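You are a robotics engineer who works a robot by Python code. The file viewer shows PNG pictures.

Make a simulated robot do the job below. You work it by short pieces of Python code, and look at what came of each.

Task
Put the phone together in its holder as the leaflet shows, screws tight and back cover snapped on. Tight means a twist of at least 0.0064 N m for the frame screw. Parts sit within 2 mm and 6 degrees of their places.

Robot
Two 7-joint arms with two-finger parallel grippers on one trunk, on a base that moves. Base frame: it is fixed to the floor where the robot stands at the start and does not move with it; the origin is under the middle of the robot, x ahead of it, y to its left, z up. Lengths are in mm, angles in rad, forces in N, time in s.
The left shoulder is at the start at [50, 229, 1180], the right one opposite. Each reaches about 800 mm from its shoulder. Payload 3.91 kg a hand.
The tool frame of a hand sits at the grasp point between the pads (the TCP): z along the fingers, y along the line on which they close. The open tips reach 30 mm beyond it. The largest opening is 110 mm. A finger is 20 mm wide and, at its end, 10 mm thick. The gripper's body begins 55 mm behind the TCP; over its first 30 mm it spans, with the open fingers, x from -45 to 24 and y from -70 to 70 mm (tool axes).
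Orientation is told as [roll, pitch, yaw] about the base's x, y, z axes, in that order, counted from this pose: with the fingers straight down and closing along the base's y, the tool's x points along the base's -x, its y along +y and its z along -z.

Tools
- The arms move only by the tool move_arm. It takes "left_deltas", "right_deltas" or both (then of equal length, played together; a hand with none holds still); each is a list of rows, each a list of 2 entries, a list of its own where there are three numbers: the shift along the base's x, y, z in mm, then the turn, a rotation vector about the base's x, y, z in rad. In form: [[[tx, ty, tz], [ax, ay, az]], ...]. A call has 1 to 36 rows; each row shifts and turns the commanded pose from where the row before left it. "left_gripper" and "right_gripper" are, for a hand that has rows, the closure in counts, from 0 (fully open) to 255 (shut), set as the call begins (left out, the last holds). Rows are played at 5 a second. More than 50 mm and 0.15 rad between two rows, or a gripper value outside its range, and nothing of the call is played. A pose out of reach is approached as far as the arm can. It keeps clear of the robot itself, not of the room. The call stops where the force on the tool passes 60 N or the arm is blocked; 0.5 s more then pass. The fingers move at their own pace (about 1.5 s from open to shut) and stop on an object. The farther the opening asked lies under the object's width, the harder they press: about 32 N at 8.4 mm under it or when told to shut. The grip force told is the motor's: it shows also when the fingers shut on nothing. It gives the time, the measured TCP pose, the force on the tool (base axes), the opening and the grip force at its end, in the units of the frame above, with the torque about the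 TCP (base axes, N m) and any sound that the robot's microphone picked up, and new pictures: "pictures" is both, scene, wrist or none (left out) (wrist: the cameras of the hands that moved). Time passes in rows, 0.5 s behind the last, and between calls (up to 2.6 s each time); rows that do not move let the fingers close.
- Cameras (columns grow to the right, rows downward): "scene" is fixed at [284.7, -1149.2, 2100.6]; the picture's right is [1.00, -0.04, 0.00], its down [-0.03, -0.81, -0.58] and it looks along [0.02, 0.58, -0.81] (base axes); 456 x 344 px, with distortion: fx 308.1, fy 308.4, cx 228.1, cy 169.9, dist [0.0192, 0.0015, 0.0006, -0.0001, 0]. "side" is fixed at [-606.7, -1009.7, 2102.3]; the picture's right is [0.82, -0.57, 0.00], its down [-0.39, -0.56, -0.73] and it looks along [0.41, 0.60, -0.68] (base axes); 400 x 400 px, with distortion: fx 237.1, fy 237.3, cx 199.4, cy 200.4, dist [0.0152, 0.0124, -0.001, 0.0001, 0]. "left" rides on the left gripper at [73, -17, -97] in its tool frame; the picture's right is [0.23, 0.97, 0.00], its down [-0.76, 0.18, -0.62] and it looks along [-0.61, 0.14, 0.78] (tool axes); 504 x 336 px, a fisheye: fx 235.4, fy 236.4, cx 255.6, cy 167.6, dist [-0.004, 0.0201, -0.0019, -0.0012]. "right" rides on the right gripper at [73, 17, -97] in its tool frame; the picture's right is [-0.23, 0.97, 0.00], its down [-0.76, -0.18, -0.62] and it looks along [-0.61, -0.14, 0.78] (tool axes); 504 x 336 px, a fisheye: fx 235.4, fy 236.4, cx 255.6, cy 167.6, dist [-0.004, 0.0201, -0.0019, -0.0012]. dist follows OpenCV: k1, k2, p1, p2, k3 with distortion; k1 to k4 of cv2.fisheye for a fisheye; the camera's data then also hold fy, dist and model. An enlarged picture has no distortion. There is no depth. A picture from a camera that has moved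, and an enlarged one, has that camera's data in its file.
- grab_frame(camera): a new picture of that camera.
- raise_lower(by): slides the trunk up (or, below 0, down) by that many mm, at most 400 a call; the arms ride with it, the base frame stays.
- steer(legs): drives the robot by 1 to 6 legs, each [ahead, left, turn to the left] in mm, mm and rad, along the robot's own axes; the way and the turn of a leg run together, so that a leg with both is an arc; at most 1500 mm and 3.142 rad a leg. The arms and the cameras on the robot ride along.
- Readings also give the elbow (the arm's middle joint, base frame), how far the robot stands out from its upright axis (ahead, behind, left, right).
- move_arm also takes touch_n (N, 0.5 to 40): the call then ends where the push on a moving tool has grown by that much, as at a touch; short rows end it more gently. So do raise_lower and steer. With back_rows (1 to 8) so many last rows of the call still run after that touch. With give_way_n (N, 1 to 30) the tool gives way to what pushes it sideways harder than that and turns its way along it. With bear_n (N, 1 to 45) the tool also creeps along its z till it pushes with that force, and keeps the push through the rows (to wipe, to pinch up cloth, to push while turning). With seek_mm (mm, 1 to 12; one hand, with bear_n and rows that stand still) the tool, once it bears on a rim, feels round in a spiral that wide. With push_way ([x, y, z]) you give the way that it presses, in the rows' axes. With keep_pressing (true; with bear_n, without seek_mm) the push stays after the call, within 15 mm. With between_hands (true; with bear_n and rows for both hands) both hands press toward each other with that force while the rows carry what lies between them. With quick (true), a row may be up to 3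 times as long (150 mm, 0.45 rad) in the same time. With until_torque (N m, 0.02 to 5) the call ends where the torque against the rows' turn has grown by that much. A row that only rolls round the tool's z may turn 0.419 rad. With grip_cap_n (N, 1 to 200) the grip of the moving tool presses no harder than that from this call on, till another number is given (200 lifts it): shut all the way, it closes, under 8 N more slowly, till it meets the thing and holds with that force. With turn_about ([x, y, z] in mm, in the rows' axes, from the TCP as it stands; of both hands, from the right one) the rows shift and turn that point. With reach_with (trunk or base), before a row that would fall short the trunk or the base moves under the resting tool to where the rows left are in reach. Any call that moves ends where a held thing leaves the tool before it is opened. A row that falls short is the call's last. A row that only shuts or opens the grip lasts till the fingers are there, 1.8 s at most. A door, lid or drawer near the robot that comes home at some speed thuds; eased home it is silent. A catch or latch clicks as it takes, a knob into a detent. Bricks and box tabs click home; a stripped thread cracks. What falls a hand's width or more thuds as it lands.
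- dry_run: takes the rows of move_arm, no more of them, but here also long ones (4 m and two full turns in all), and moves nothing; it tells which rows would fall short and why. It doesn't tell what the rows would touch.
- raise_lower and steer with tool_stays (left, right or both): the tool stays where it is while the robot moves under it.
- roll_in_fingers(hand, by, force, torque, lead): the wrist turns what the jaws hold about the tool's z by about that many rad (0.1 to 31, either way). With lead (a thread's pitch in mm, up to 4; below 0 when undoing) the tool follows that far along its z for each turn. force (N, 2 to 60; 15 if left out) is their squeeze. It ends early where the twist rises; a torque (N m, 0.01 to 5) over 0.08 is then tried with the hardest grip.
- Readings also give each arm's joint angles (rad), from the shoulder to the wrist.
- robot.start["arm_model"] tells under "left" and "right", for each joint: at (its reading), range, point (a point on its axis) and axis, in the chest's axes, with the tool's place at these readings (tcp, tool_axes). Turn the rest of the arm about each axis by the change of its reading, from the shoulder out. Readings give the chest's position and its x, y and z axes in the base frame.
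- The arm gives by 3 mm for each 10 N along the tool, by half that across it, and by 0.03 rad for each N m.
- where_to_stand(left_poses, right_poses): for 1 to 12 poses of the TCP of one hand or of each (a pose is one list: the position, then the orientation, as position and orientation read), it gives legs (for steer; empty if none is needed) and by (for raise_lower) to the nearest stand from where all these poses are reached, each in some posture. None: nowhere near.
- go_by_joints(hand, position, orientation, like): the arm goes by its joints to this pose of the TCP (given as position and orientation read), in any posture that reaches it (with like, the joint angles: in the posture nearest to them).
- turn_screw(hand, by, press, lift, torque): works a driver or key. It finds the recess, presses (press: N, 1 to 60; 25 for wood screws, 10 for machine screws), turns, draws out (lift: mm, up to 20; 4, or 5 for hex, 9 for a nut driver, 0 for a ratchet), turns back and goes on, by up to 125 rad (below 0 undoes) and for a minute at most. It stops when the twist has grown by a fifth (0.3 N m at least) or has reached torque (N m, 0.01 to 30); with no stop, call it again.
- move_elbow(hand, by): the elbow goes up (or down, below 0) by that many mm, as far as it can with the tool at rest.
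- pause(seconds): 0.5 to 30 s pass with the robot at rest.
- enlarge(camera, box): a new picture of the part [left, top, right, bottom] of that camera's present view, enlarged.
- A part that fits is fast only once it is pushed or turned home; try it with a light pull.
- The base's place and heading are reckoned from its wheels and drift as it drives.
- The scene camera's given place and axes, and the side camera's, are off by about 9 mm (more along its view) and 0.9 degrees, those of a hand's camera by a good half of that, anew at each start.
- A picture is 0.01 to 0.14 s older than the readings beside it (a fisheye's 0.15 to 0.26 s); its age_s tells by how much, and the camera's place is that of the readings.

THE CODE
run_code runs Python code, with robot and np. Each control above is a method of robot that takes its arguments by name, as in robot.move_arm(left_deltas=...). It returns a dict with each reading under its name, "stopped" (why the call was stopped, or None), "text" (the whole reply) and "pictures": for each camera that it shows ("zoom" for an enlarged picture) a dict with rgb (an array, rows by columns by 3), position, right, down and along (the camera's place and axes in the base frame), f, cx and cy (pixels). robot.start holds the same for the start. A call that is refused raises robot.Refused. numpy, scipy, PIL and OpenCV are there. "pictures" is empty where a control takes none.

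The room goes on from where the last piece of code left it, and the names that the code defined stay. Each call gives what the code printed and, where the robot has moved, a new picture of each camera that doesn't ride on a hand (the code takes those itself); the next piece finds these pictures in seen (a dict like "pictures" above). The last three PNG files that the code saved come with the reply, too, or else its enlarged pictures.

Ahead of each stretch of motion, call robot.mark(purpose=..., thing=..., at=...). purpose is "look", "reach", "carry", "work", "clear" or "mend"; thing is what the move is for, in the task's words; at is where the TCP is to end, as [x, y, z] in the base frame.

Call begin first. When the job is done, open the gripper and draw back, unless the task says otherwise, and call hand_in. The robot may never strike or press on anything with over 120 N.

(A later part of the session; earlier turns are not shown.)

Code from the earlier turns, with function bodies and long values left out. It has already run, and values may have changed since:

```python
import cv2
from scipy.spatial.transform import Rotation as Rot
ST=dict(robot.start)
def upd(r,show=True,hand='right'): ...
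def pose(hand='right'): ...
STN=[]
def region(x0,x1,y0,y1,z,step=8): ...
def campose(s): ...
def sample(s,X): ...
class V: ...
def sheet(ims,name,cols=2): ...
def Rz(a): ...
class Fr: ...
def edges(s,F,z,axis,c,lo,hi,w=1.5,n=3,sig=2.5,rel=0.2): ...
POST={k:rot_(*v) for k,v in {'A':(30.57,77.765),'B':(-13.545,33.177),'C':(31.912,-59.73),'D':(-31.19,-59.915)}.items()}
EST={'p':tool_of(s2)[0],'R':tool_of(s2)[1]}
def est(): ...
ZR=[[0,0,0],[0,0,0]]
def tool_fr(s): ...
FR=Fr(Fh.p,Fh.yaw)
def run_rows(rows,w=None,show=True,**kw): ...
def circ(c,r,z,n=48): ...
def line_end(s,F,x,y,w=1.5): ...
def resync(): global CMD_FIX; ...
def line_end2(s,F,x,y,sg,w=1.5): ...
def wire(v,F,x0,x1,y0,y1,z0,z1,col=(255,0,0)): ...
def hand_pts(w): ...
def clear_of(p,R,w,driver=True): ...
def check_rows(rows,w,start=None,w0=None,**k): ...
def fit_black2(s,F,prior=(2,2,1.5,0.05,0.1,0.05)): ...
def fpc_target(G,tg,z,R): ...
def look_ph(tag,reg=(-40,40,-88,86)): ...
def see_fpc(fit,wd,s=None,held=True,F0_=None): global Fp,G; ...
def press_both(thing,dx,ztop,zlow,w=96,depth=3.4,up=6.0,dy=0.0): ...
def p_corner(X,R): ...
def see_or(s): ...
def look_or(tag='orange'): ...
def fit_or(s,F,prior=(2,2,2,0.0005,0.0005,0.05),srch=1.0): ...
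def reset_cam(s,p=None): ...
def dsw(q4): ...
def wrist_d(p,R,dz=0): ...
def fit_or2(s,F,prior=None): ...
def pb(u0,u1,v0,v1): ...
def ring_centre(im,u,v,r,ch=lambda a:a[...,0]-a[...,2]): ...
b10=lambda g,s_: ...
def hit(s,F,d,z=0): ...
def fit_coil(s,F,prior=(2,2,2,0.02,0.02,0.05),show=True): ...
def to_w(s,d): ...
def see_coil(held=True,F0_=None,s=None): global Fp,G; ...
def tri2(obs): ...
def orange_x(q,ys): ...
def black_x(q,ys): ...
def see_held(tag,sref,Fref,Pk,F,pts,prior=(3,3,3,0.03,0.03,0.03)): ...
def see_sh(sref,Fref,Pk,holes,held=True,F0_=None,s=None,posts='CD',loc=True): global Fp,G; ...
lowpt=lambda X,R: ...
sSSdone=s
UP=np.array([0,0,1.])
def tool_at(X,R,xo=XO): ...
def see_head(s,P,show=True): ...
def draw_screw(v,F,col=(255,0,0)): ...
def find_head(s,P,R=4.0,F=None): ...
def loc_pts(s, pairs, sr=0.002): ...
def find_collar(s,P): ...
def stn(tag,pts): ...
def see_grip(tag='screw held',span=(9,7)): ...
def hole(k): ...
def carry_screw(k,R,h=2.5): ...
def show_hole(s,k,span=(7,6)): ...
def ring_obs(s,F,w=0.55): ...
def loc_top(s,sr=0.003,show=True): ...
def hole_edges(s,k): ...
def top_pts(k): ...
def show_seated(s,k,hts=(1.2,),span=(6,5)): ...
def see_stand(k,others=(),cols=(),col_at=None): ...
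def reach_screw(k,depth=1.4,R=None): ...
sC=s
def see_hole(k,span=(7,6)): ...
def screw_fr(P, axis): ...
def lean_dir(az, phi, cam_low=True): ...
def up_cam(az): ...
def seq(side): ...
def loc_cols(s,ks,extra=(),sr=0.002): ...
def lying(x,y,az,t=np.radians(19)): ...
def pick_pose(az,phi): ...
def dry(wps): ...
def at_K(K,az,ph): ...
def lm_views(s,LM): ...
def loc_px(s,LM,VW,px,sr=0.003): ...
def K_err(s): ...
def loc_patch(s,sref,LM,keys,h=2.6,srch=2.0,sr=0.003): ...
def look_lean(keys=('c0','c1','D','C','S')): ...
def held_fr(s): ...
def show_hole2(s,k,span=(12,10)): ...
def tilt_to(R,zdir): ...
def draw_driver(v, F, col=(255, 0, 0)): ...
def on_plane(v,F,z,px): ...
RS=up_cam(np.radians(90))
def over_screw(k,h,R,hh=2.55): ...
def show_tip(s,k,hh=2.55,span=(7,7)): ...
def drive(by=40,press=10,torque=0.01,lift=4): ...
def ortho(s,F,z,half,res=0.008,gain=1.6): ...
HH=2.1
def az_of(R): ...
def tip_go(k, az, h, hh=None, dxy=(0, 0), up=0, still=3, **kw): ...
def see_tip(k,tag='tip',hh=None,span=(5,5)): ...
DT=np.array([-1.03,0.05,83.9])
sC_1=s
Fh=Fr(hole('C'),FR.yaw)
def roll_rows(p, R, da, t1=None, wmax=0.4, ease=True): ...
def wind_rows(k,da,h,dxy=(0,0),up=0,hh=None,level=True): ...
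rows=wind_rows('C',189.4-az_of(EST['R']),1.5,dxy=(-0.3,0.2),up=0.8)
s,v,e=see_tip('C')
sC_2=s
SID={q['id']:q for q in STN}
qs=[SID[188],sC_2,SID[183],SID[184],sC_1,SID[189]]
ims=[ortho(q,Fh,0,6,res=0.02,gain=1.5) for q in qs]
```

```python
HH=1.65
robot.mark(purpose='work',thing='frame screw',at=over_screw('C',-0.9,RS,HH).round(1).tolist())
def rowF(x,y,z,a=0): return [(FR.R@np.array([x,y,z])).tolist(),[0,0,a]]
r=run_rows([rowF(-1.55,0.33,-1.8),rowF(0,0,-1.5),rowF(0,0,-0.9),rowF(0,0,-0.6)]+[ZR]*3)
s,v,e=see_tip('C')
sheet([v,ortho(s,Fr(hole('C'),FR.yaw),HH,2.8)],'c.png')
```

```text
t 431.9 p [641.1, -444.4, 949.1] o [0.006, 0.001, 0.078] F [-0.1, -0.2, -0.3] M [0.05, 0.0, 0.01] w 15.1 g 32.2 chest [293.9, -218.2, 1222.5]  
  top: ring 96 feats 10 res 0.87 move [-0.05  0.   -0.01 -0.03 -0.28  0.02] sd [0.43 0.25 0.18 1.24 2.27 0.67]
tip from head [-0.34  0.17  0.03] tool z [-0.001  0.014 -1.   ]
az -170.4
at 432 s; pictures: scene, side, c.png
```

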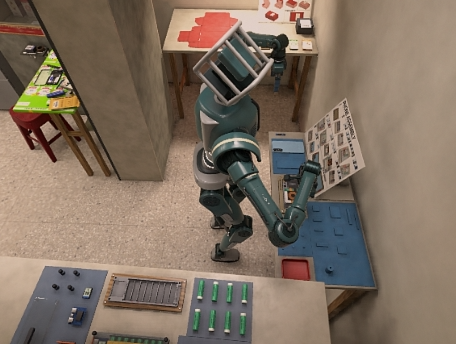

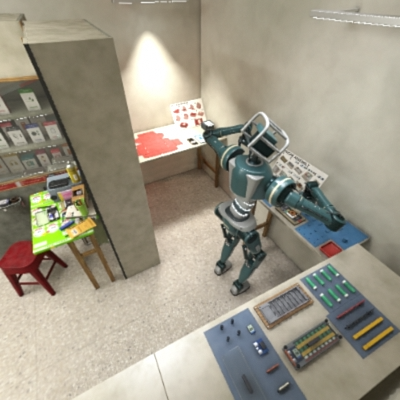

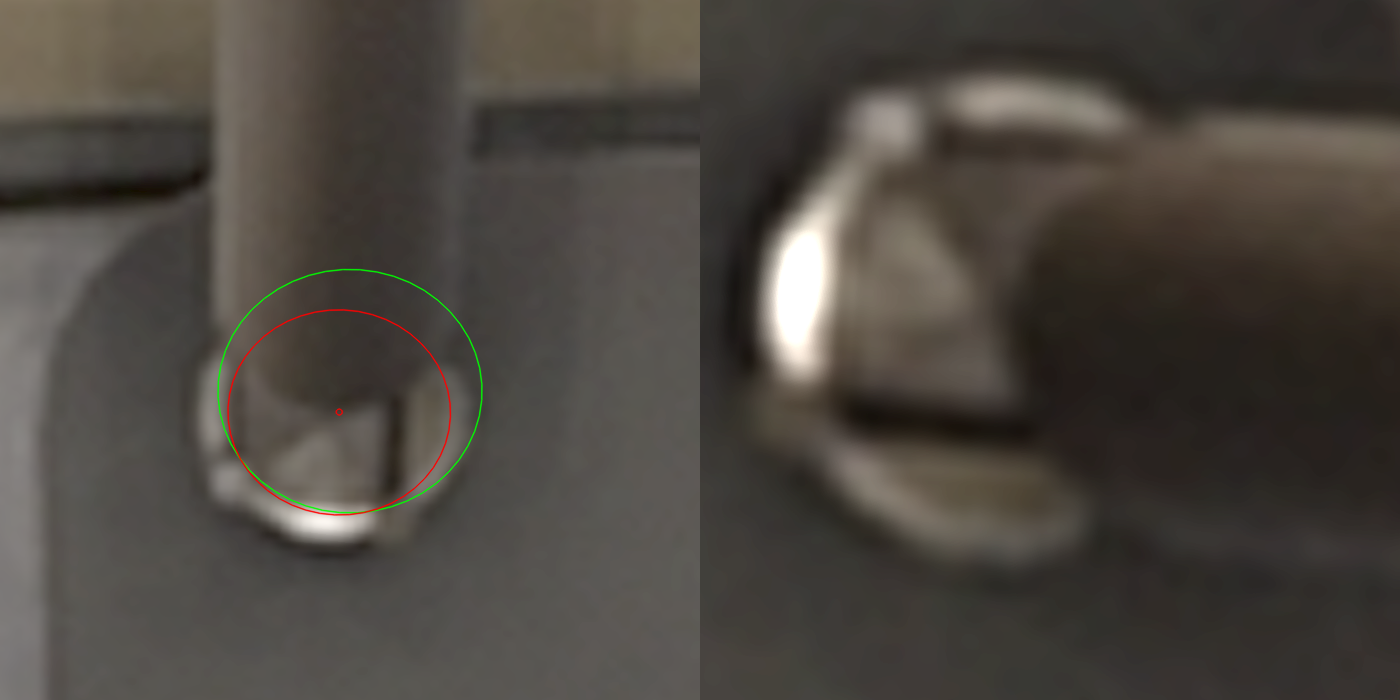

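```python
r=run_rows([rowF(0,0.1,-0.6),rowF(0,0,-0.6),rowF(0,0,-0.6)]+[ZR]*3)
s,v,e=see_tip('C')
sheet([v,ortho(s,Fr(hole('C'),FR.yaw),HH,2.8)],'c.png')
```

```text
t 433.2 p [641.7, -445.2, 947.3] o [0.002, 0.001, 0.078] F [-0.4, -0.1, 3.5] M [-0.06, 0.03, -0.01] w 15.1 g 31.6 chest [293.7, -218.1, 1222.5]  
  top: ring 96 feats 10 res 0.88 move [ 0.32 -0.07  0.09  0.39  1.74 -0.06] sd [0.47 0.24 0.18 1.22 2.52 0.65]
tip from head [-0.21  0.34 -1.34] tool z [-0.002  0.013 -1.   ]
az -170.4
at 433 s; pictures: scene, side, c.png
```

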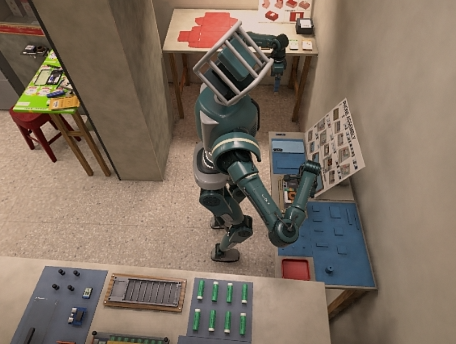

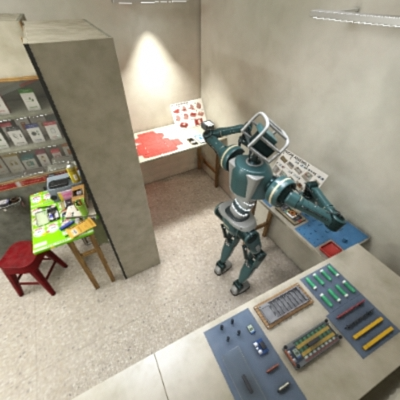

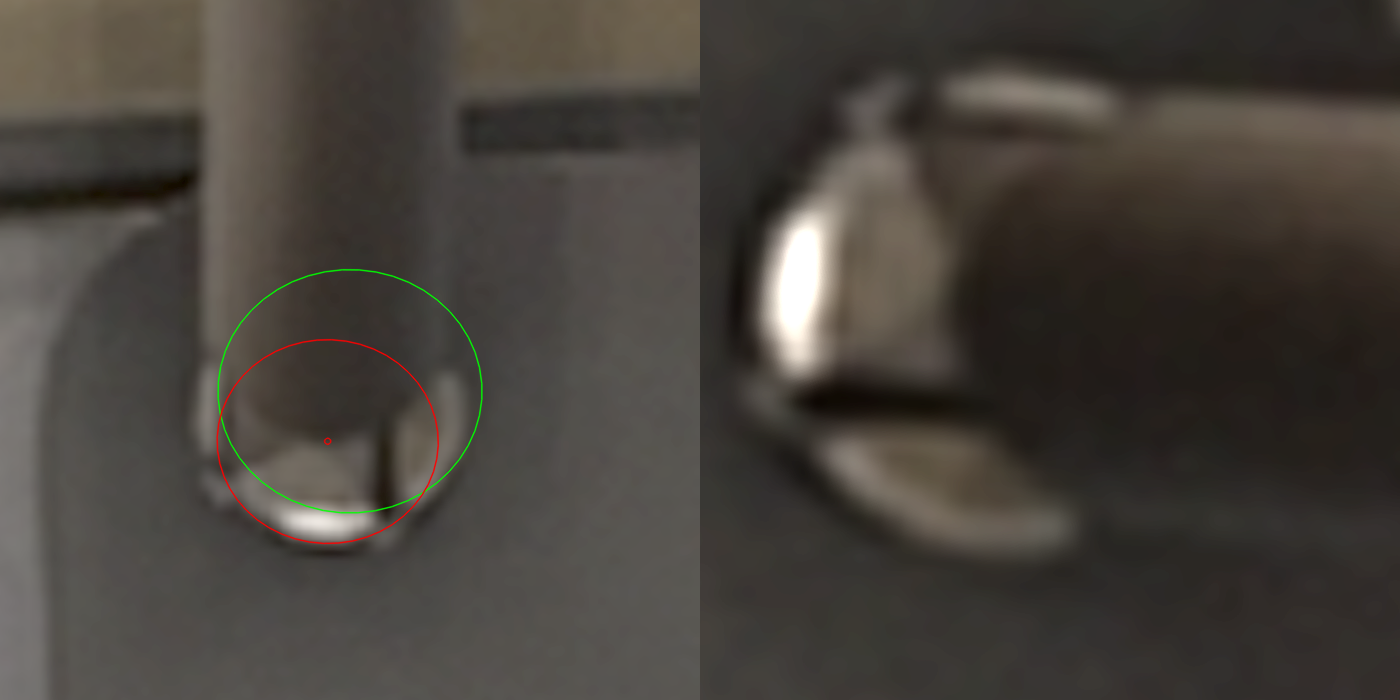

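```python
def stroke(deg,wmax=0.15,bear=5,tq=0.02,ease=True):
    p,R=est();rows,_,_=roll_rows(p,R,-np.radians(deg),wmax=wmax,ease=ease);a0=az_of(pose()[1])
    kw=dict(until_torque=tq) if tq else {}
    if bear: kw['bear_n']=bear
    r=run_rows(rows,**kw);a1=az_of(pose()[1]);print('turned %.1f of %.1f, az %.1f'%((a0-a1+20)%360-20,deg,a1),'q7',ST['right_joint angles'][6]);return r
r=stroke(131)
print(r['text'].split('chest axes')[1])
```

```text
t 437.1 p [644.8, -442.4, 947.4] o [0.012, -0.003, -2.211] F [1.7, -2.2, 5.2] M [-0.23, -0.1, -0.03] w 15.1 g 31.9 chest [293.8, -218.1, 1222.5]  
turned 131.2 of 131.0, az 58.2 q7 0.157
: [[1.0, 0.0082, 0.0], [-0.0082, 1.0, -0.0001], [0.0, 0.0001, 1.0]]
at 437 s; pictures: scene, side
```

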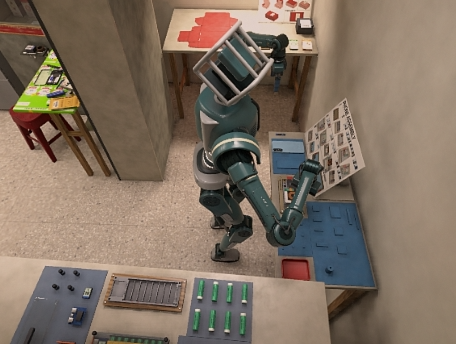

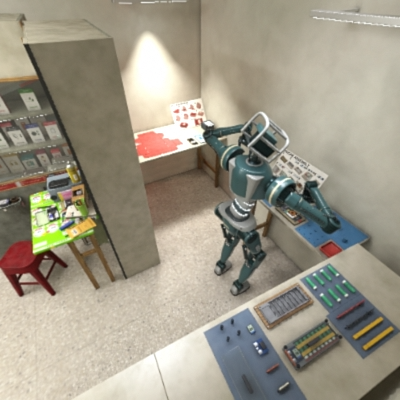

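```python
EST['p']=hole('C')+[0,0,HH-1.1]-EST['R']@DT
s,v,e=see_tip('C');v0=v;o0=ortho(s,Fr(hole('C'),FR.yaw),HH,2.8)
r=stroke(131)
EST['p']=hole('C')+[0,0,HH-1.2]-EST['R']@DT
s,v,e=see_tip('C')
sheet([v0,o0,v,ortho(s,Fr(hole('C'),FR.yaw),HH,2.8,gain=1.0)],'c.png')
```

```text
top: ring 96 feats 5 res 0.38 move [-0.16  0.01  0.08 -0.05 -0.9   0.05] sd [0.37 0.41 0.21 1.88 2.04 0.8 ]
tip from head [ 0.11  0.64 -0.4 ] tool z [ 0.013 -0.007 -1.   ]
az 58.9
t 439.9 p [645.4, -441.3, 946.4] o [0.017, 0.009, 2.727] F [0.3, -1.3, 0.3] M [-0.05, 0.01, 0.02] w 15.1 g 32.2 chest [293.8, -218.1, 1222.4] stopped in row 11 (right hand): the torque grew by the amount asked; the commanded pose is now the measured one ['stopped in row 11 (right hand): the torque grew by the amount asked; the commanded pose is now the measured one']
turned 77.1 of 131.0, az -18.8 q7 1.463
  top: ring 9 feats 8 res 0.15 move [ 0.07 -0.05 -0.08  0.26  0.48 -0.1 ] sd [0.51 0.3  0.35 1.47 2.65 0.76]
tip from head [ 0.1   0.33 -1.28] tool z [ 0.002 -0.015 -1.   ]
az -19.1
at 440 s; pictures: scene, side, c.png
```

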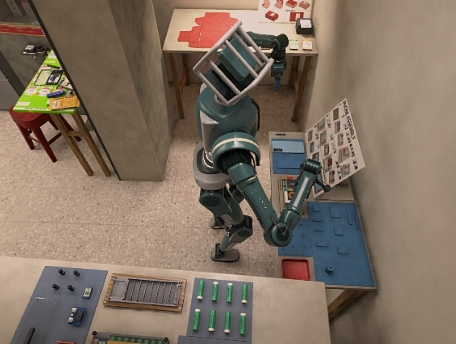

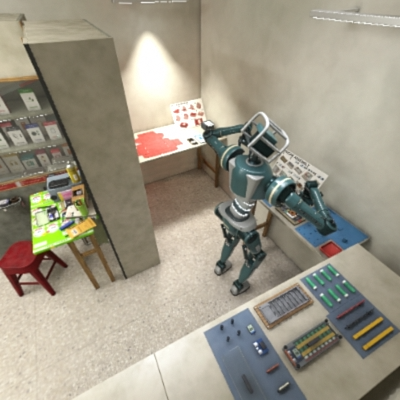

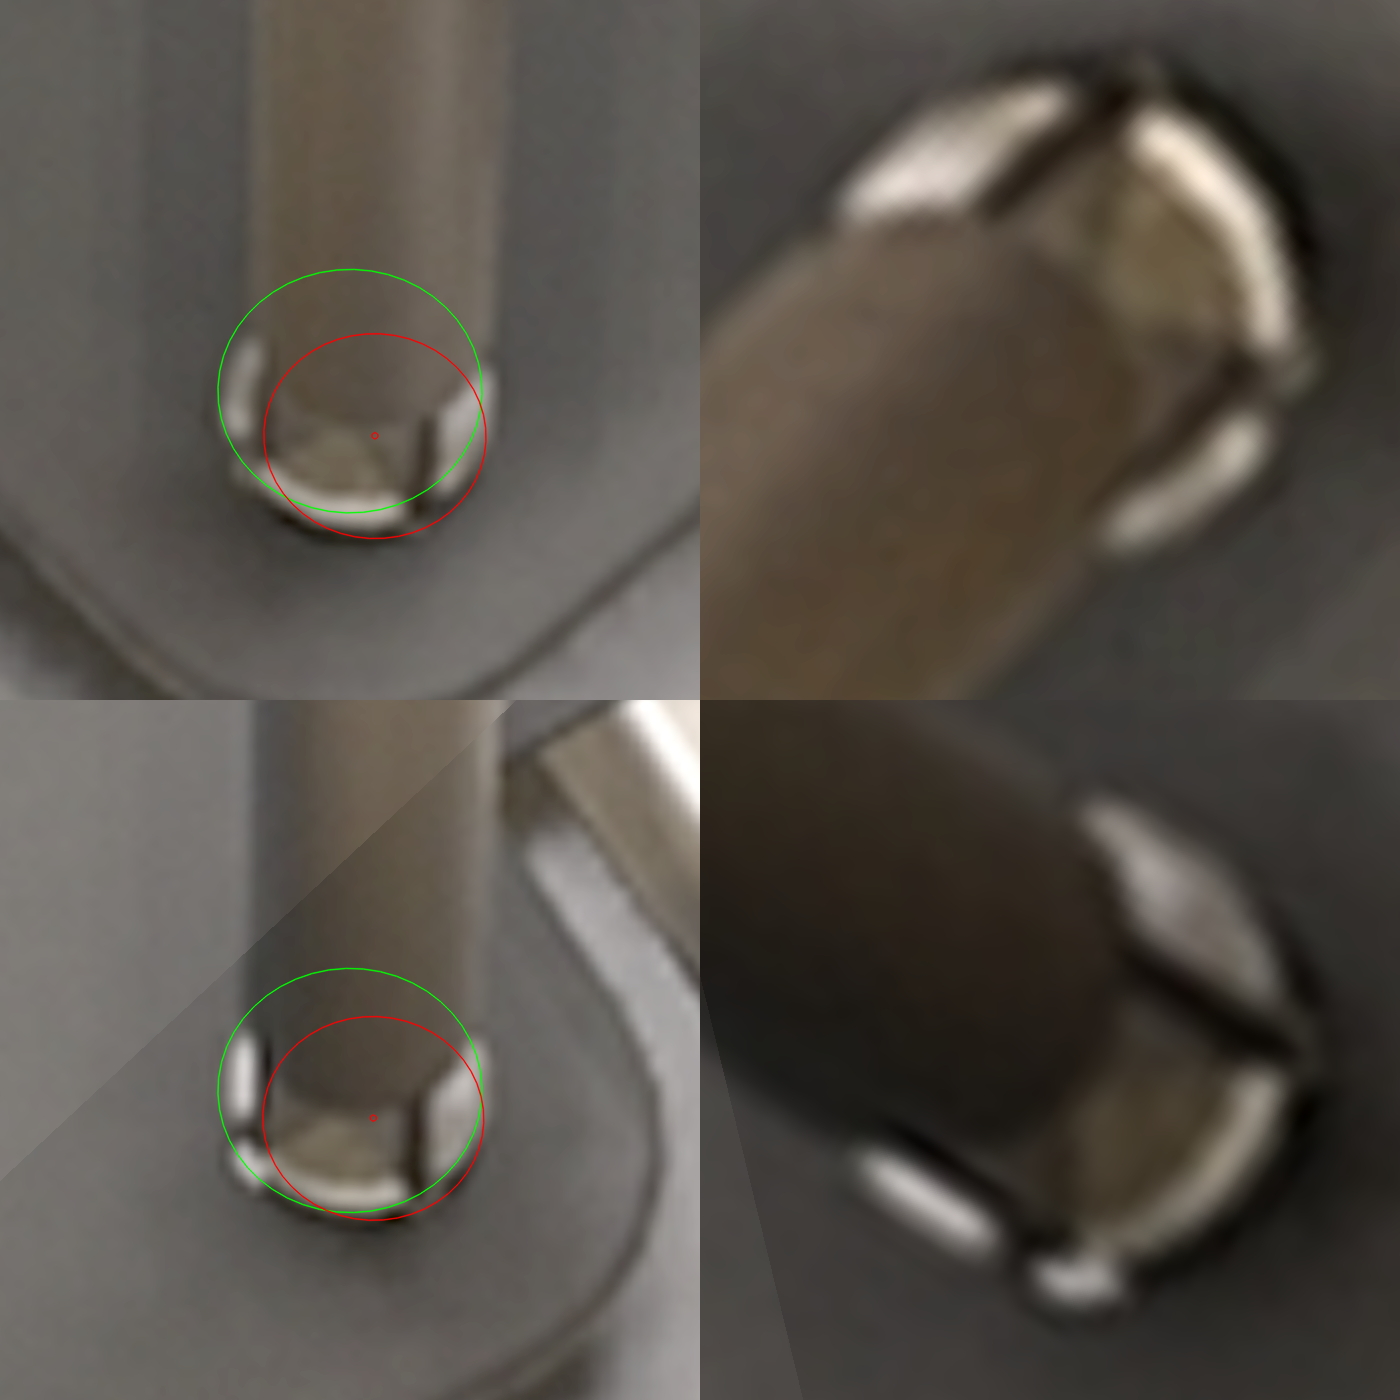

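```python
r=stroke(20,wmax=0.04,ease=False)
```

```text
t 440.9 p [645.3, -441.3, 946.4] o [0.018, 0.011, 2.691] F [-0.2, -1.3, 1.4] M [-0.06, -0.03, 0.04] w 15.1 g 31.9 chest [293.8, -218.2, 1222.4] stopped in row 3 (right hand): the torque grew by the amount asked; the commanded pose is now the measured one ['stopped in row 3 (right hand): the torque grew by the amount asked; the commanded pose is now the measured one']
turned 2.1 of 20.0, az -20.9 q7 1.497
at 441 s; pictures: scene, side
```

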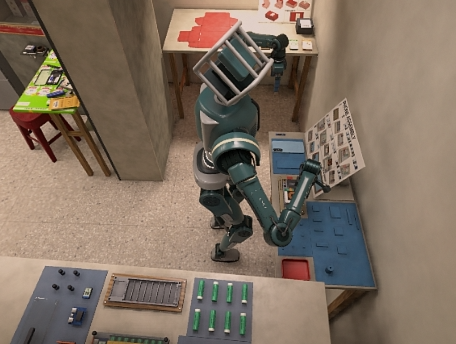

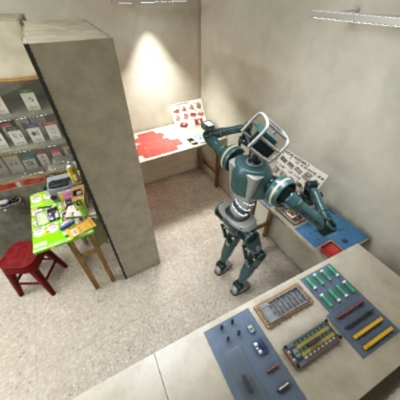

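```python
for i in range(3):
    r=robot.pause(seconds=1.5);upd(r,False);print(r['time_s'],r['right_force'],r['right_moment'],r['left_moment'])
print(r['text'])
```

```text
442.4 [-0.6, 0.7, -0.3] [-0.01, 0.01, 0.03] [-0.03, 0.01, 0.03]
443.9 [-0.6, 0.4, 0.2] [0.01, 0.0, 0.06] [-0.02, 0.02, -0.01]
445.4 [-0.5, -0.7, 0.4] [-0.01, 0.01, 0.04] [-0.02, 0.0, -0.03]
time_s: 445.4
left_position: [573.1, 111.9, 1144.3]
left_orientation: [0.001, 0.0, 0.008]
left_force: [-0.2, -0.3, 0.1]
left_mean force: [0.2, -0.01, -0.01]
left_moment: [-0.02, 0.0, -0.03]
left_gripper_width: 110.0
left_grip_force: 0.1
left_joint angles: [1.471, 1.492, -1.0, 2.337, -1.237, 1.909, -2.241]
left_elbow: [381.4, 320.6, 1228.9]
right_position: [645.3, -441.4, 946.4]
right_orientation: [0.018, 0.011, 2.689]
right_force: [-0.5, -0.7, 0.4]
right_mean force: [0.05, -0.28, 0.4]
right_moment: [-0.01, 0.01, 0.04]
right_gripper_width: 15.1
right_grip_force: 31.8
right_joint angles: [0.674, 0.922, -0.846, 2.206, -2.019, 1.827, 1.499]
right_elbow: [481.9, -684.0, 1073.8]
trunk travel left (down, up): [-441.0, 62.0]
robot x, y, heading: [291.2, -222.2, 0.008]
stands out: [433.0, 295.0, 601.0, 537.0]
chest position: [293.8, -218.2, 1222.5]
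chest axes: [[1.0, 0.0083, 0.0], [-0.0083, 1.0, 0.0], [0.0, 0.0, 1.0]]
at 445 s; pictures: scene, side
```

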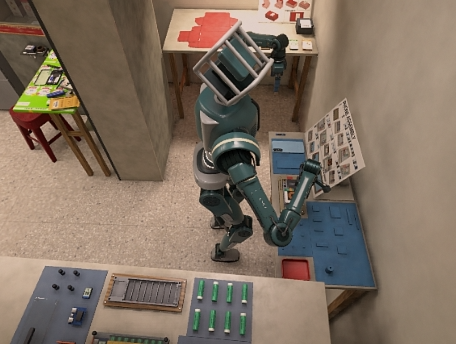

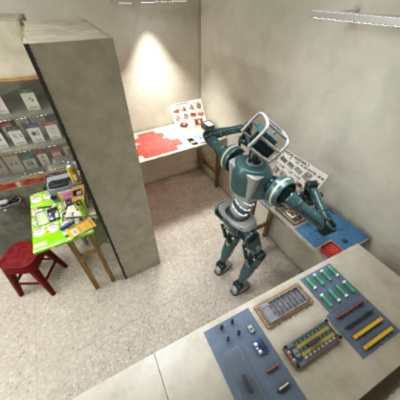

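```python
def head_xy(s,k,hh,arc=100):
    Fh=Fr(hole(k),FR.yaw);Cl=Fh.inv(campose(s)[0]);a0=np.arctan2(Cl[1],Cl[0]);an=a0+np.radians(np.linspace(-arc,arc,61));rr=np.arange(1.3,2.5,0.02)
    g=np.arange(-3.6,3.6,0.02);X,Y=np.meshgrid(g,g);im,m=sample(s,Fh(np.stack([X,Y,np.full_like(X,hh-0.2)],-1).reshape(-1,3)).reshape(X.shape+(3,)))
    G=np.log(im.astype(float).mean(2)+15);G=cv2.GaussianBlur(G,(0,0),2.5);gy,gx=np.gradient(G);best=None
    from scipy.ndimage import map_coordinates as mc
    cs=np.arange(-1.2,1.21,0.03);CX,CY=np.meshgrid(cs,cs);ca,sa=np.cos(an),np.sin(an)
    px=(CX[...,None]+1.92*ca+3.6)/0.02;py=(CY[...,None]+1.92*sa+3.6)/0.02
    sc=-(mc(gx,[py,px],order=1)*ca+mc(gy,[py,px],order=1)*sa);sc=np.sqrt(np.clip(sc,0,None)).mean(-1);j=np.unravel_index(sc.argmax(),sc.shape)
    return np.array([CX[j],CY[j]]),sc.max()
def tip_err(s,k,hh):
    Fh=Fr(hole(k),FR.yaw);c,q=head_xy(s,k,hh);t=Fh.inv(tool_fr(s)(*DT));e=t-np.r_[c,hh];et=tool_fr(s).R.T@Fh.R@np.r_[e[:2],0]
    return e,c,q,et
SID={q['id']:q for q in STN}
for i,hh in((188,2.1),(189,2.1),(190,2.1),(191,2.1),(192,2.1),(194,1.65),(195,1.65),(196,1.65),(197,1.5),(198,1.35)):
    e,c,q,et=tip_err(SID[i],'C',hh);print(i,'e',e.round(2),'head',c.round(2),round(q,3),'tool',et[:2].round(2))
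print(robot.grab_frame(camera='scene').keys())
```

```text
188 e [1.01 0.48 1.88] head [-0.09  0.33] 0.256 tool [-1.11  0.16]
189 e [ 0.7   0.11 -0.23] head [-0.18  0.3 ] 0.25 tool [-0.7 -0.1]
190 e [ 0.57  0.13 -0.09] head [-0.24  0.27] 0.239 tool [-0.58 -0.04]
191 e [-0.12  0.01 -0.98] head [-0.24  0.18] 0.238 tool [0.11 0.04]
192 e [-0.15  0.01 -0.92] head [-0.24  0.18] 0.238 tool [0.14 0.06]
194 e [ 1.65 -0.38  3.83] head [-0.36  0.27] 0.251 tool [-1.57 -0.65]
195 e [-0.01 -0.1   0.03] head [-0.33  0.27] 0.243 tool [ 0.02 -0.09]
196 e [ 0.09  0.04 -1.34] head [-0.3  0.3] 0.221 tool [-0.1   0.02]
197 e [ 0.11  0.52 -0.25] head [0.   0.12] 0.251 tool [ 0.5  -0.18]
198 e [ 0.19  0.18 -0.98] head [-0.09  0.15] 0.224 tool [ 0.12 -0.24]
dict_keys(['stopped', 'text', 'taken', 'pictures'])
at 445 s; pictures: none, as the robot has not moved
```

```python
def hop(k,az,h,hh,unload=0.0,arch=3.0,up=2.6,dxy=(0,0),still=3):
    # out of the cross, wrist wound back, to h over head k
    p,R=est();rows=[]
    if unload: r_,p,R=roll_rows(p,R,unload);rows+=r_
    R1=up_cam(np.radians(az_of(R)));tilt=Rot.from_matrix(R1@R.T).as_rotvec()
    if np.linalg.norm(tilt)<0.007: R1=R;tilt=np.zeros(3)
    p1=p+R@DT+[0,0,up]-R1@DT;rows.append([(p1-p).tolist(),tilt.tolist()]);p,R=p1,R1
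    t1=hole(k)+FR.R@[dxy[0],dxy[1],hh+h];da=(az-az_of(R)+60)%360-60
    r2,_,_=roll_rows(p,R,np.radians(da),t1);n=len(r2);zz=arch*np.sin(np.linspace(0,np.pi,n+1))
    for i in range(n): r2[i][0][2]+=zz[i+1]-zz[i]
    rows+=r2;t=robot.dry_run(right_deltas=rows)['text'];assert 'every row' in t,t
    return run_rows(rows+[ZR]*still)
def see2(k,hh,show=True):
    y=POST[k][1];s=stn('tip '+k,FR(region(-36,36,max(-82,y-100),min(y+100,84),4.6,9)))
    for i in range(3): loc_top(s,show=i==2)
    e,c,q,et=tip_err(s,k,hh);print('tip from head',e.round(2),'head at',c.round(2),round(q,2),'az %.1f'%az_of(EST['R']))
    if show:
        Fh=Fr(hole(k)+FR.R@np.r_[c,0],FR.yaw);T_=tool_fr(s);v=V(s,Fh(0,0,hh+1.0),(4.5,4.5),700,gain=1.5,up=UP);v.line(Fh(circ((0,0),1.92,hh-0.2)),(0,255,0));v.dot(T_(*DT))
        sheet([v,ortho(s,Fh,hh,2.8,gain=1.3)],'c.png')
    return s,e
EST['R']=pose()[1];EST['p']=hole('C')+[0,0,0.4]-EST['R']@DT;resync()
robot.mark(purpose='carry',thing='screwdriver',at=over_screw('D',-0.9,RS,2.1).round(1).tolist())
r=hop('D',161.4,1.6,2.1,unload=0.09)
s,e=see2('D',2.1);print(ST['right_joint angles'])
```

```text
Traceback (most recent call last):
  File "code373", line 23, in <module>
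    r=hop('D',161.4,1.6,2.1,unload=0.09)
  File "code373", line 12, in hop
    return run_rows(rows+[ZR]*still)
  File "code78", line 6, in run_rows
    a=pose();r=upd(robot.move_arm(right_deltas=rows[:36],**kw),False);b=pose()
                   ~~~~~~~~~~~~~~^^^^^^^^^^^^^^^^^^^^^^^^^^^^^
Refused: row 3 steps farther than a row can; nothing moved
at 445 s; pictures: scene, side
```

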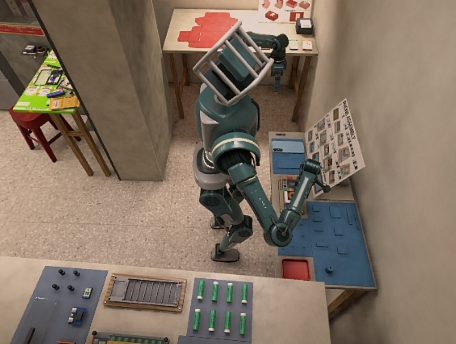

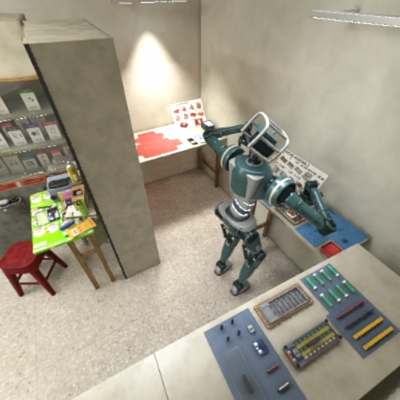

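```python
def hop(k,az,h,hh,unload=0.0,arch=3.0,up=2.6,dxy=(0,0),still=3,run=True):
    # out of the cross, wrist wound back, to h over head k
    p,R=est();rows=[]
    if unload: r_,p,R=roll_rows(p,R,unload);rows+=r_
    R1=up_cam(np.radians(az_of(R)));tilt=Rot.from_matrix(R1@R.T).as_rotvec()
    if np.linalg.norm(tilt)<0.007: R1=R;tilt=np.zeros(3)
    p1=p+R@DT+[0,0,up]-R1@DT;rows.append([(p1-p).tolist(),tilt.tolist()]);p,R=p1,R1
    t1=hole(k)+FR.R@[dxy[0],dxy[1],hh+h];da=np.radians((az-az_of(R)+60)%360-60);L=np.linalg.norm((t1-p-R@DT)[:2])
    if L<4: r2,p,R=roll_rows(p,R,da,t1);rows+=r2
    else:
        n=int(np.ceil(L/22))+2;db=np.sign(da)*min(abs(da),0.145*n)
        if abs(da-db)>0.01:
            r2,p,R=roll_rows(p,R,da-db,p+R@DT+[0,0,arch*0.5],ease=False);rows+=r2
        f=np.linspace(0,1,n+1)[1:];g=f*f*(3-2*f);t0=p+R@DT;R0=R
        for fi,gi in zip(f,g):
            Ri=Rz(db*fi)@R0;pi=t0+(t1-t0)*gi+[0,0,arch*np.sin(np.pi*fi)]-Ri@DT;rows.append([(pi-p).tolist(),Rot.from_matrix(Ri@R.T).as_rotvec().tolist()]);p,R=pi,Ri
    t=robot.dry_run(right_deltas=rows)['text'];assert 'every row' in t,t
    return run_rows(rows+[ZR]*still) if run else rows
r=hop('D',161.4,1.6,2.1,unload=0.09)
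s,e=see2('D',2.1);print(ST['right_joint angles'])
```

```text
t 448.6 p [579.9, -438.6, 952.3] o [0.001, 0.001, -0.416] F [0.0, 0.4, -0.2] M [0.02, 0.0, 0.03] w 15.1 g 32.0 chest [293.9, -218.2, 1222.4]  
  top: ring 96 feats 5 res 0.36 move [ 0.1  -0.    0.05  0.05  0.54 -0.07] sd [0.33 0.39 0.26 1.54 1.83 0.91]
tip from head [-0.75 -0.39  4.37] head at [-0.09 -0.06] 0.25 az 160.9
[0.883, 1.121, -1.178, 2.442, -1.936, 1.634, -1.468]
at 449 s; pictures: scene, side, c.png
```

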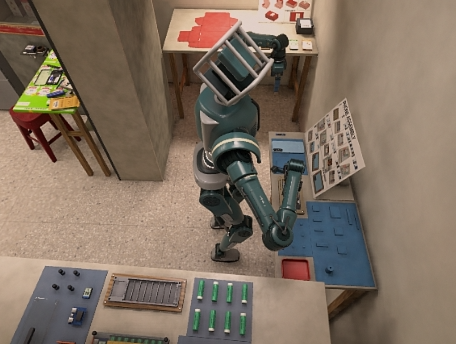

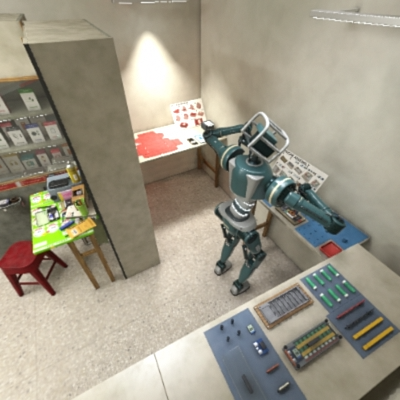

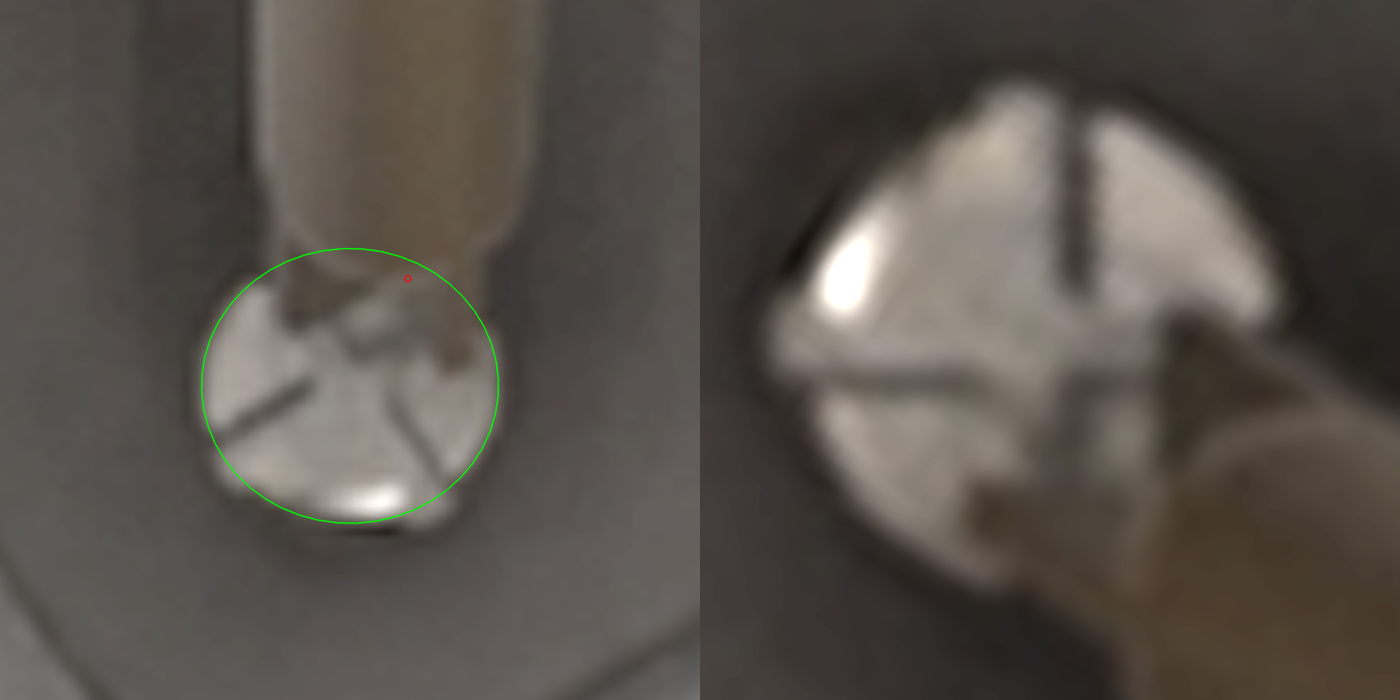

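```python
DT=np.array([-1.03,0.1,83.9])
def near(e,h=0.3,da=0):
    dz=h-e[2];rows=[rowF(-e[0],-e[1],dz*0.6,np.radians(da)),rowF(0,0,dz*0.4)] if dz<-1.2 else [rowF(-e[0],-e[1],dz,np.radians(da))]
    return run_rows(rows+[ZR]*3)
robot.mark(purpose='work',thing='frame screw',at=over_screw('D',-1.7,RS,2.1).round(1).tolist())
near(e+[0.03,0.05,0],0.3,0.5)
s,e=see2('D',2.1)
```

```text
t 449.7 p [581.2, -438.3, 950.2] o [-0.002, 0.001, -0.404] F [-1.8, -0.7, 7.3] M [-0.03, 0.17, 0.01] w 15.1 g 31.5 chest [293.4, -218.0, 1222.5]  
  top: ring 95 feats 5 res 0.38 move [ 0.01 -0.08 -0.03  0.34 -0.03  0.19] sd [0.32 0.4  0.27 1.61 1.85 0.94]
tip from head [ 0.43 -0.29  1.01] head at [-0.21  0.  ] 0.26 az 161.5
at 450 s; pictures: scene, side, c.png
```

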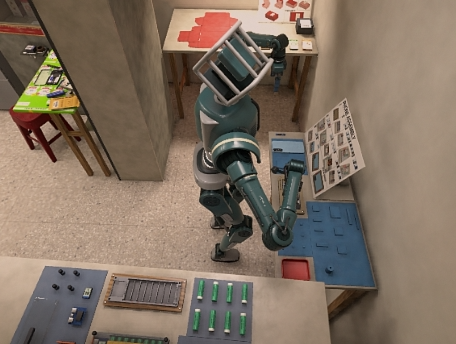

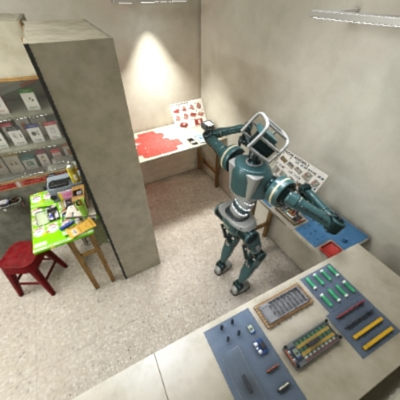

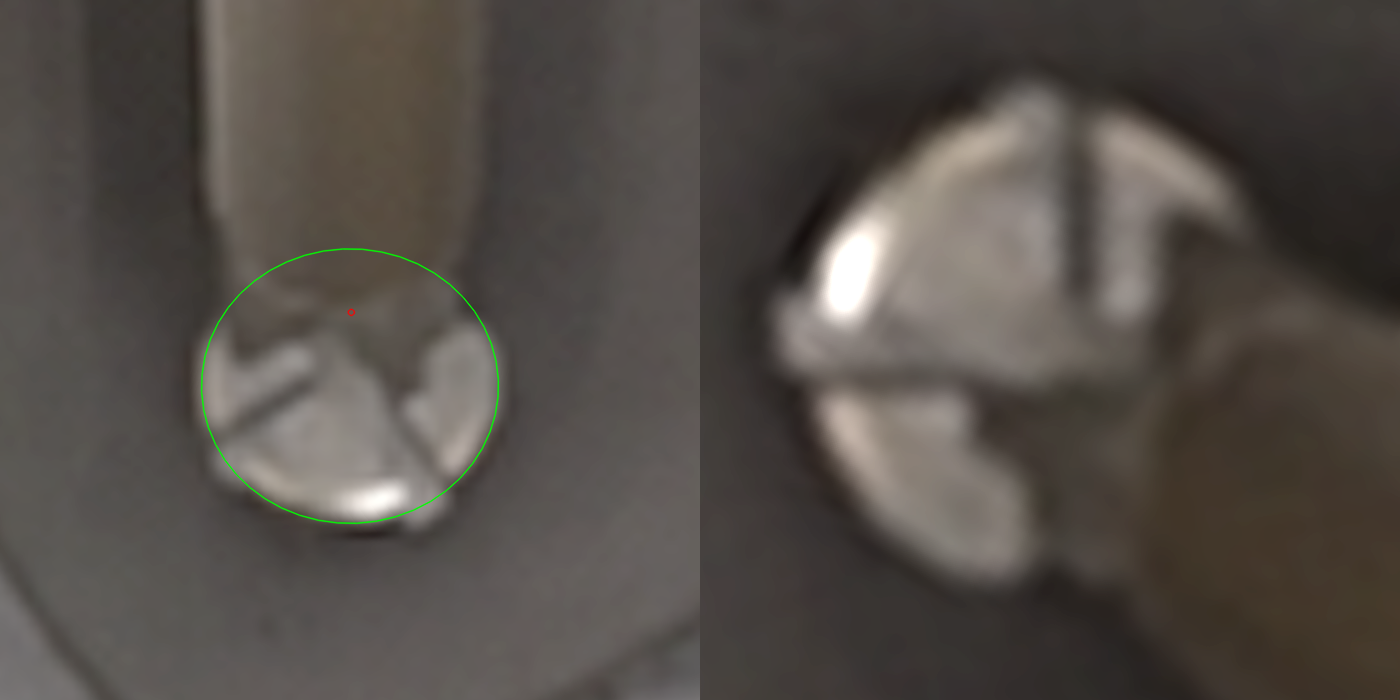

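```python
def on_head(s,k,hh):
    # the tip's offset if it lies on the head's top
    e,c,q,et=tip_err(s,k,hh);Fh=Fr(hole(k),FR.yaw);Cl=Fh.inv(campose(s)[0]);t=Fh.inv(tool_fr(s)(*DT));d=(t-Cl)/(Cl[2]-t[2]);return e[:2]+d[:2]*e[2]
def lat():
    F=np.array(ST['right_force']);M=np.array(ST['right_moment']);F2=np.array([-M[1],M[0]])/0.084;f=(F[:2]/0.5**2+F2/0.25**2)/(1/0.5**2+1/0.25**2);return FR.R[:2,:2].T@f
print(on_head(s,'D',2.1),lat())
r=run_rows([rowF(-0.7,0.0,1.2),rowF(-0.5,0.2,0.2),rowF(-0.45,0.15,0),rowF(-0.4,0.15,0)]+[ZR]*3)
s,e=see2('D',2.1);print(on_head(s,'D',2.1),lat())
```

```text
[ 0.783 -0.524] [-1.935 -0.593]
t 451.2 p [580.6, -438.8, 948.5] o [-0.003, -0.008, -0.408] F [1.0, -0.7, 6.0] M [-0.15, -0.1, -0.02] w 15.1 g 32.0 chest [293.7, -218.1, 1222.4]  
  top: ring 95 feats 5 res 0.50 move [-0.02 -0.01 -0.    0.03 -0.09  0.01] sd [0.33 0.39 0.27 1.56 1.88 0.95]
tip from head [0.38 0.15 1.  ] head at [-0.3   0.03] 0.24 az 161.4
[ 0.736 -0.077] [ 1.282 -1.464]
at 451 s; pictures: scene, side, c.png
```

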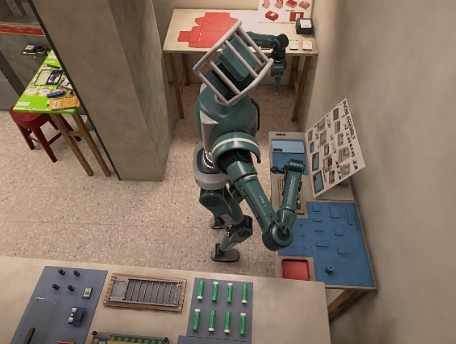

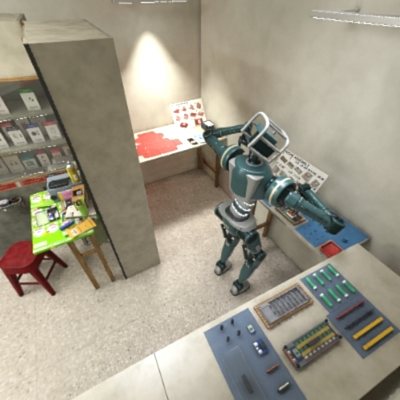

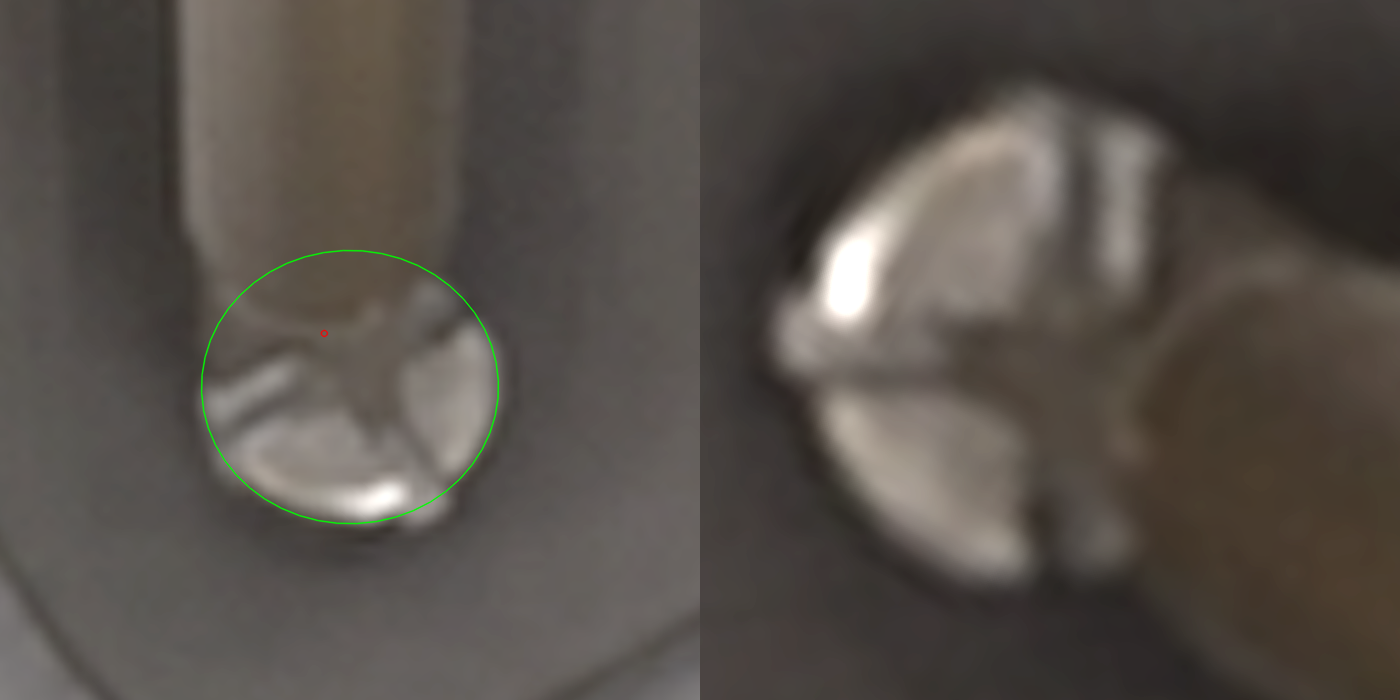

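```python
r=run_rows([rowF(-0.3,-0.35,0.3),rowF(-0.35,-0.05,0),rowF(-0.35,0,0),rowF(-0.3,0,0)]+[ZR]*3)
s,e=see2('D',2.1);print(on_head(s,'D',2.1),lat())
```

```text
t 452.8 p [580.4, -437.2, 948.1] o [0.004, -0.004, -0.407] F [2.7, 0.7, 0.3] M [0.07, -0.13, 0.0] w 15.1 g 31.9 chest [294.0, -218.1, 1222.4]  
  top: ring 95 feats 5 res 0.43 move [-0.05 -0.11 -0.04  0.44 -0.27  0.23] sd [0.3  0.38 0.26 1.54 1.78 0.93]
tip from head [-0.62  0.14 -0.01] head at [-0.18 -0.06] 0.23 az 161.5
[-0.621  0.142] [1.703 0.956]
at 453 s; pictures: scene, side, c.png
```

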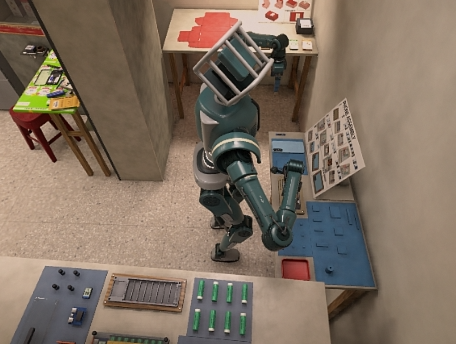

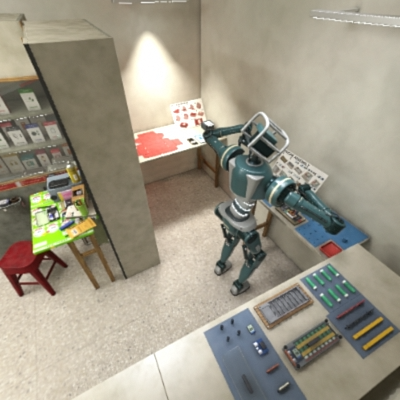

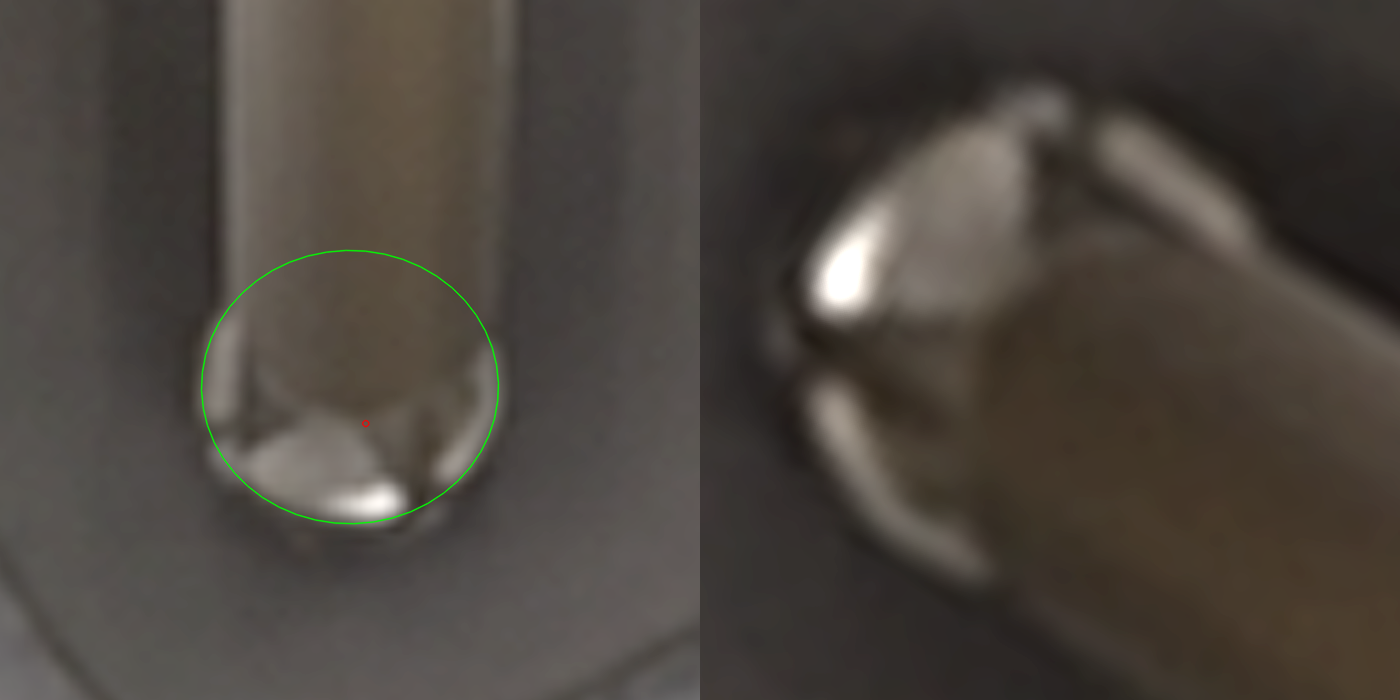

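```python
TURN={'C':716,'D':0,'B':0,'A':0}
def stroke2(k,deg,wmax=0.36,pre=1.5,tq=0.02,slow=None,still=0):
    # plain rows: the side load is eased and the press set in the first rows; the tip follows the thread
    p,R=est();f=lat();sh=FR.R@np.r_[0.3*f,0];dz=-(pre-0.3*max(ST['right_force'][2],0));a0=az_of(pose()[1])
    if slow is None: rows,_,_=roll_rows(p,R,-np.radians(deg),p+R@DT-[0,0,0.35*deg/360],wmax=wmax)
    else:
        rows,p,R=roll_rows(p,R,-np.radians(slow[0]),p+R@DT-[0,0,0.35*slow[0]/360],wmax=wmax)
        rows+=roll_rows(p,R,-np.radians(deg-slow[0]),wmax=slow[1],ease=False)[0]
    rows=[[(sh+[0,0,dz]).tolist(),[0,0,0]]]+rows;t=robot.dry_run(right_deltas=rows[:36])['text'];assert 'every row' in t,t
    r=run_rows(rows+[ZR]*still,until_torque=tq);a1=az_of(pose()[1]);d=(a0-a1+10)%360-10;TURN[k]+=d
    print('turned %.1f of %.1f, total %.1f, az %.1f'%(d,deg,TURN[k],a1),'q7',ST['right_joint angles'][6],'side',lat().round(1));return r
P_start=est();P_in=(EST['p']+EST['R']@DT+FR.R@np.r_[0.3*lat(),0],az_of(EST['R']),ST['right_force'][2])
r=stroke2('D',240)
```

```text
t 456.1 p [582.4, -438.7, 947.5] o [-0.003, 0.004, 1.691] F [-0.5, -2.0, 6.2] M [-0.16, 0.04, 0.02] w 15.1 g 31.6 chest [293.5, -218.1, 1222.2]  
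turned 239.8 of 240.0, total 239.8, az -78.2 q7 2.613 side [-0.3 -2. ]
at 456 s; pictures: scene, side
```

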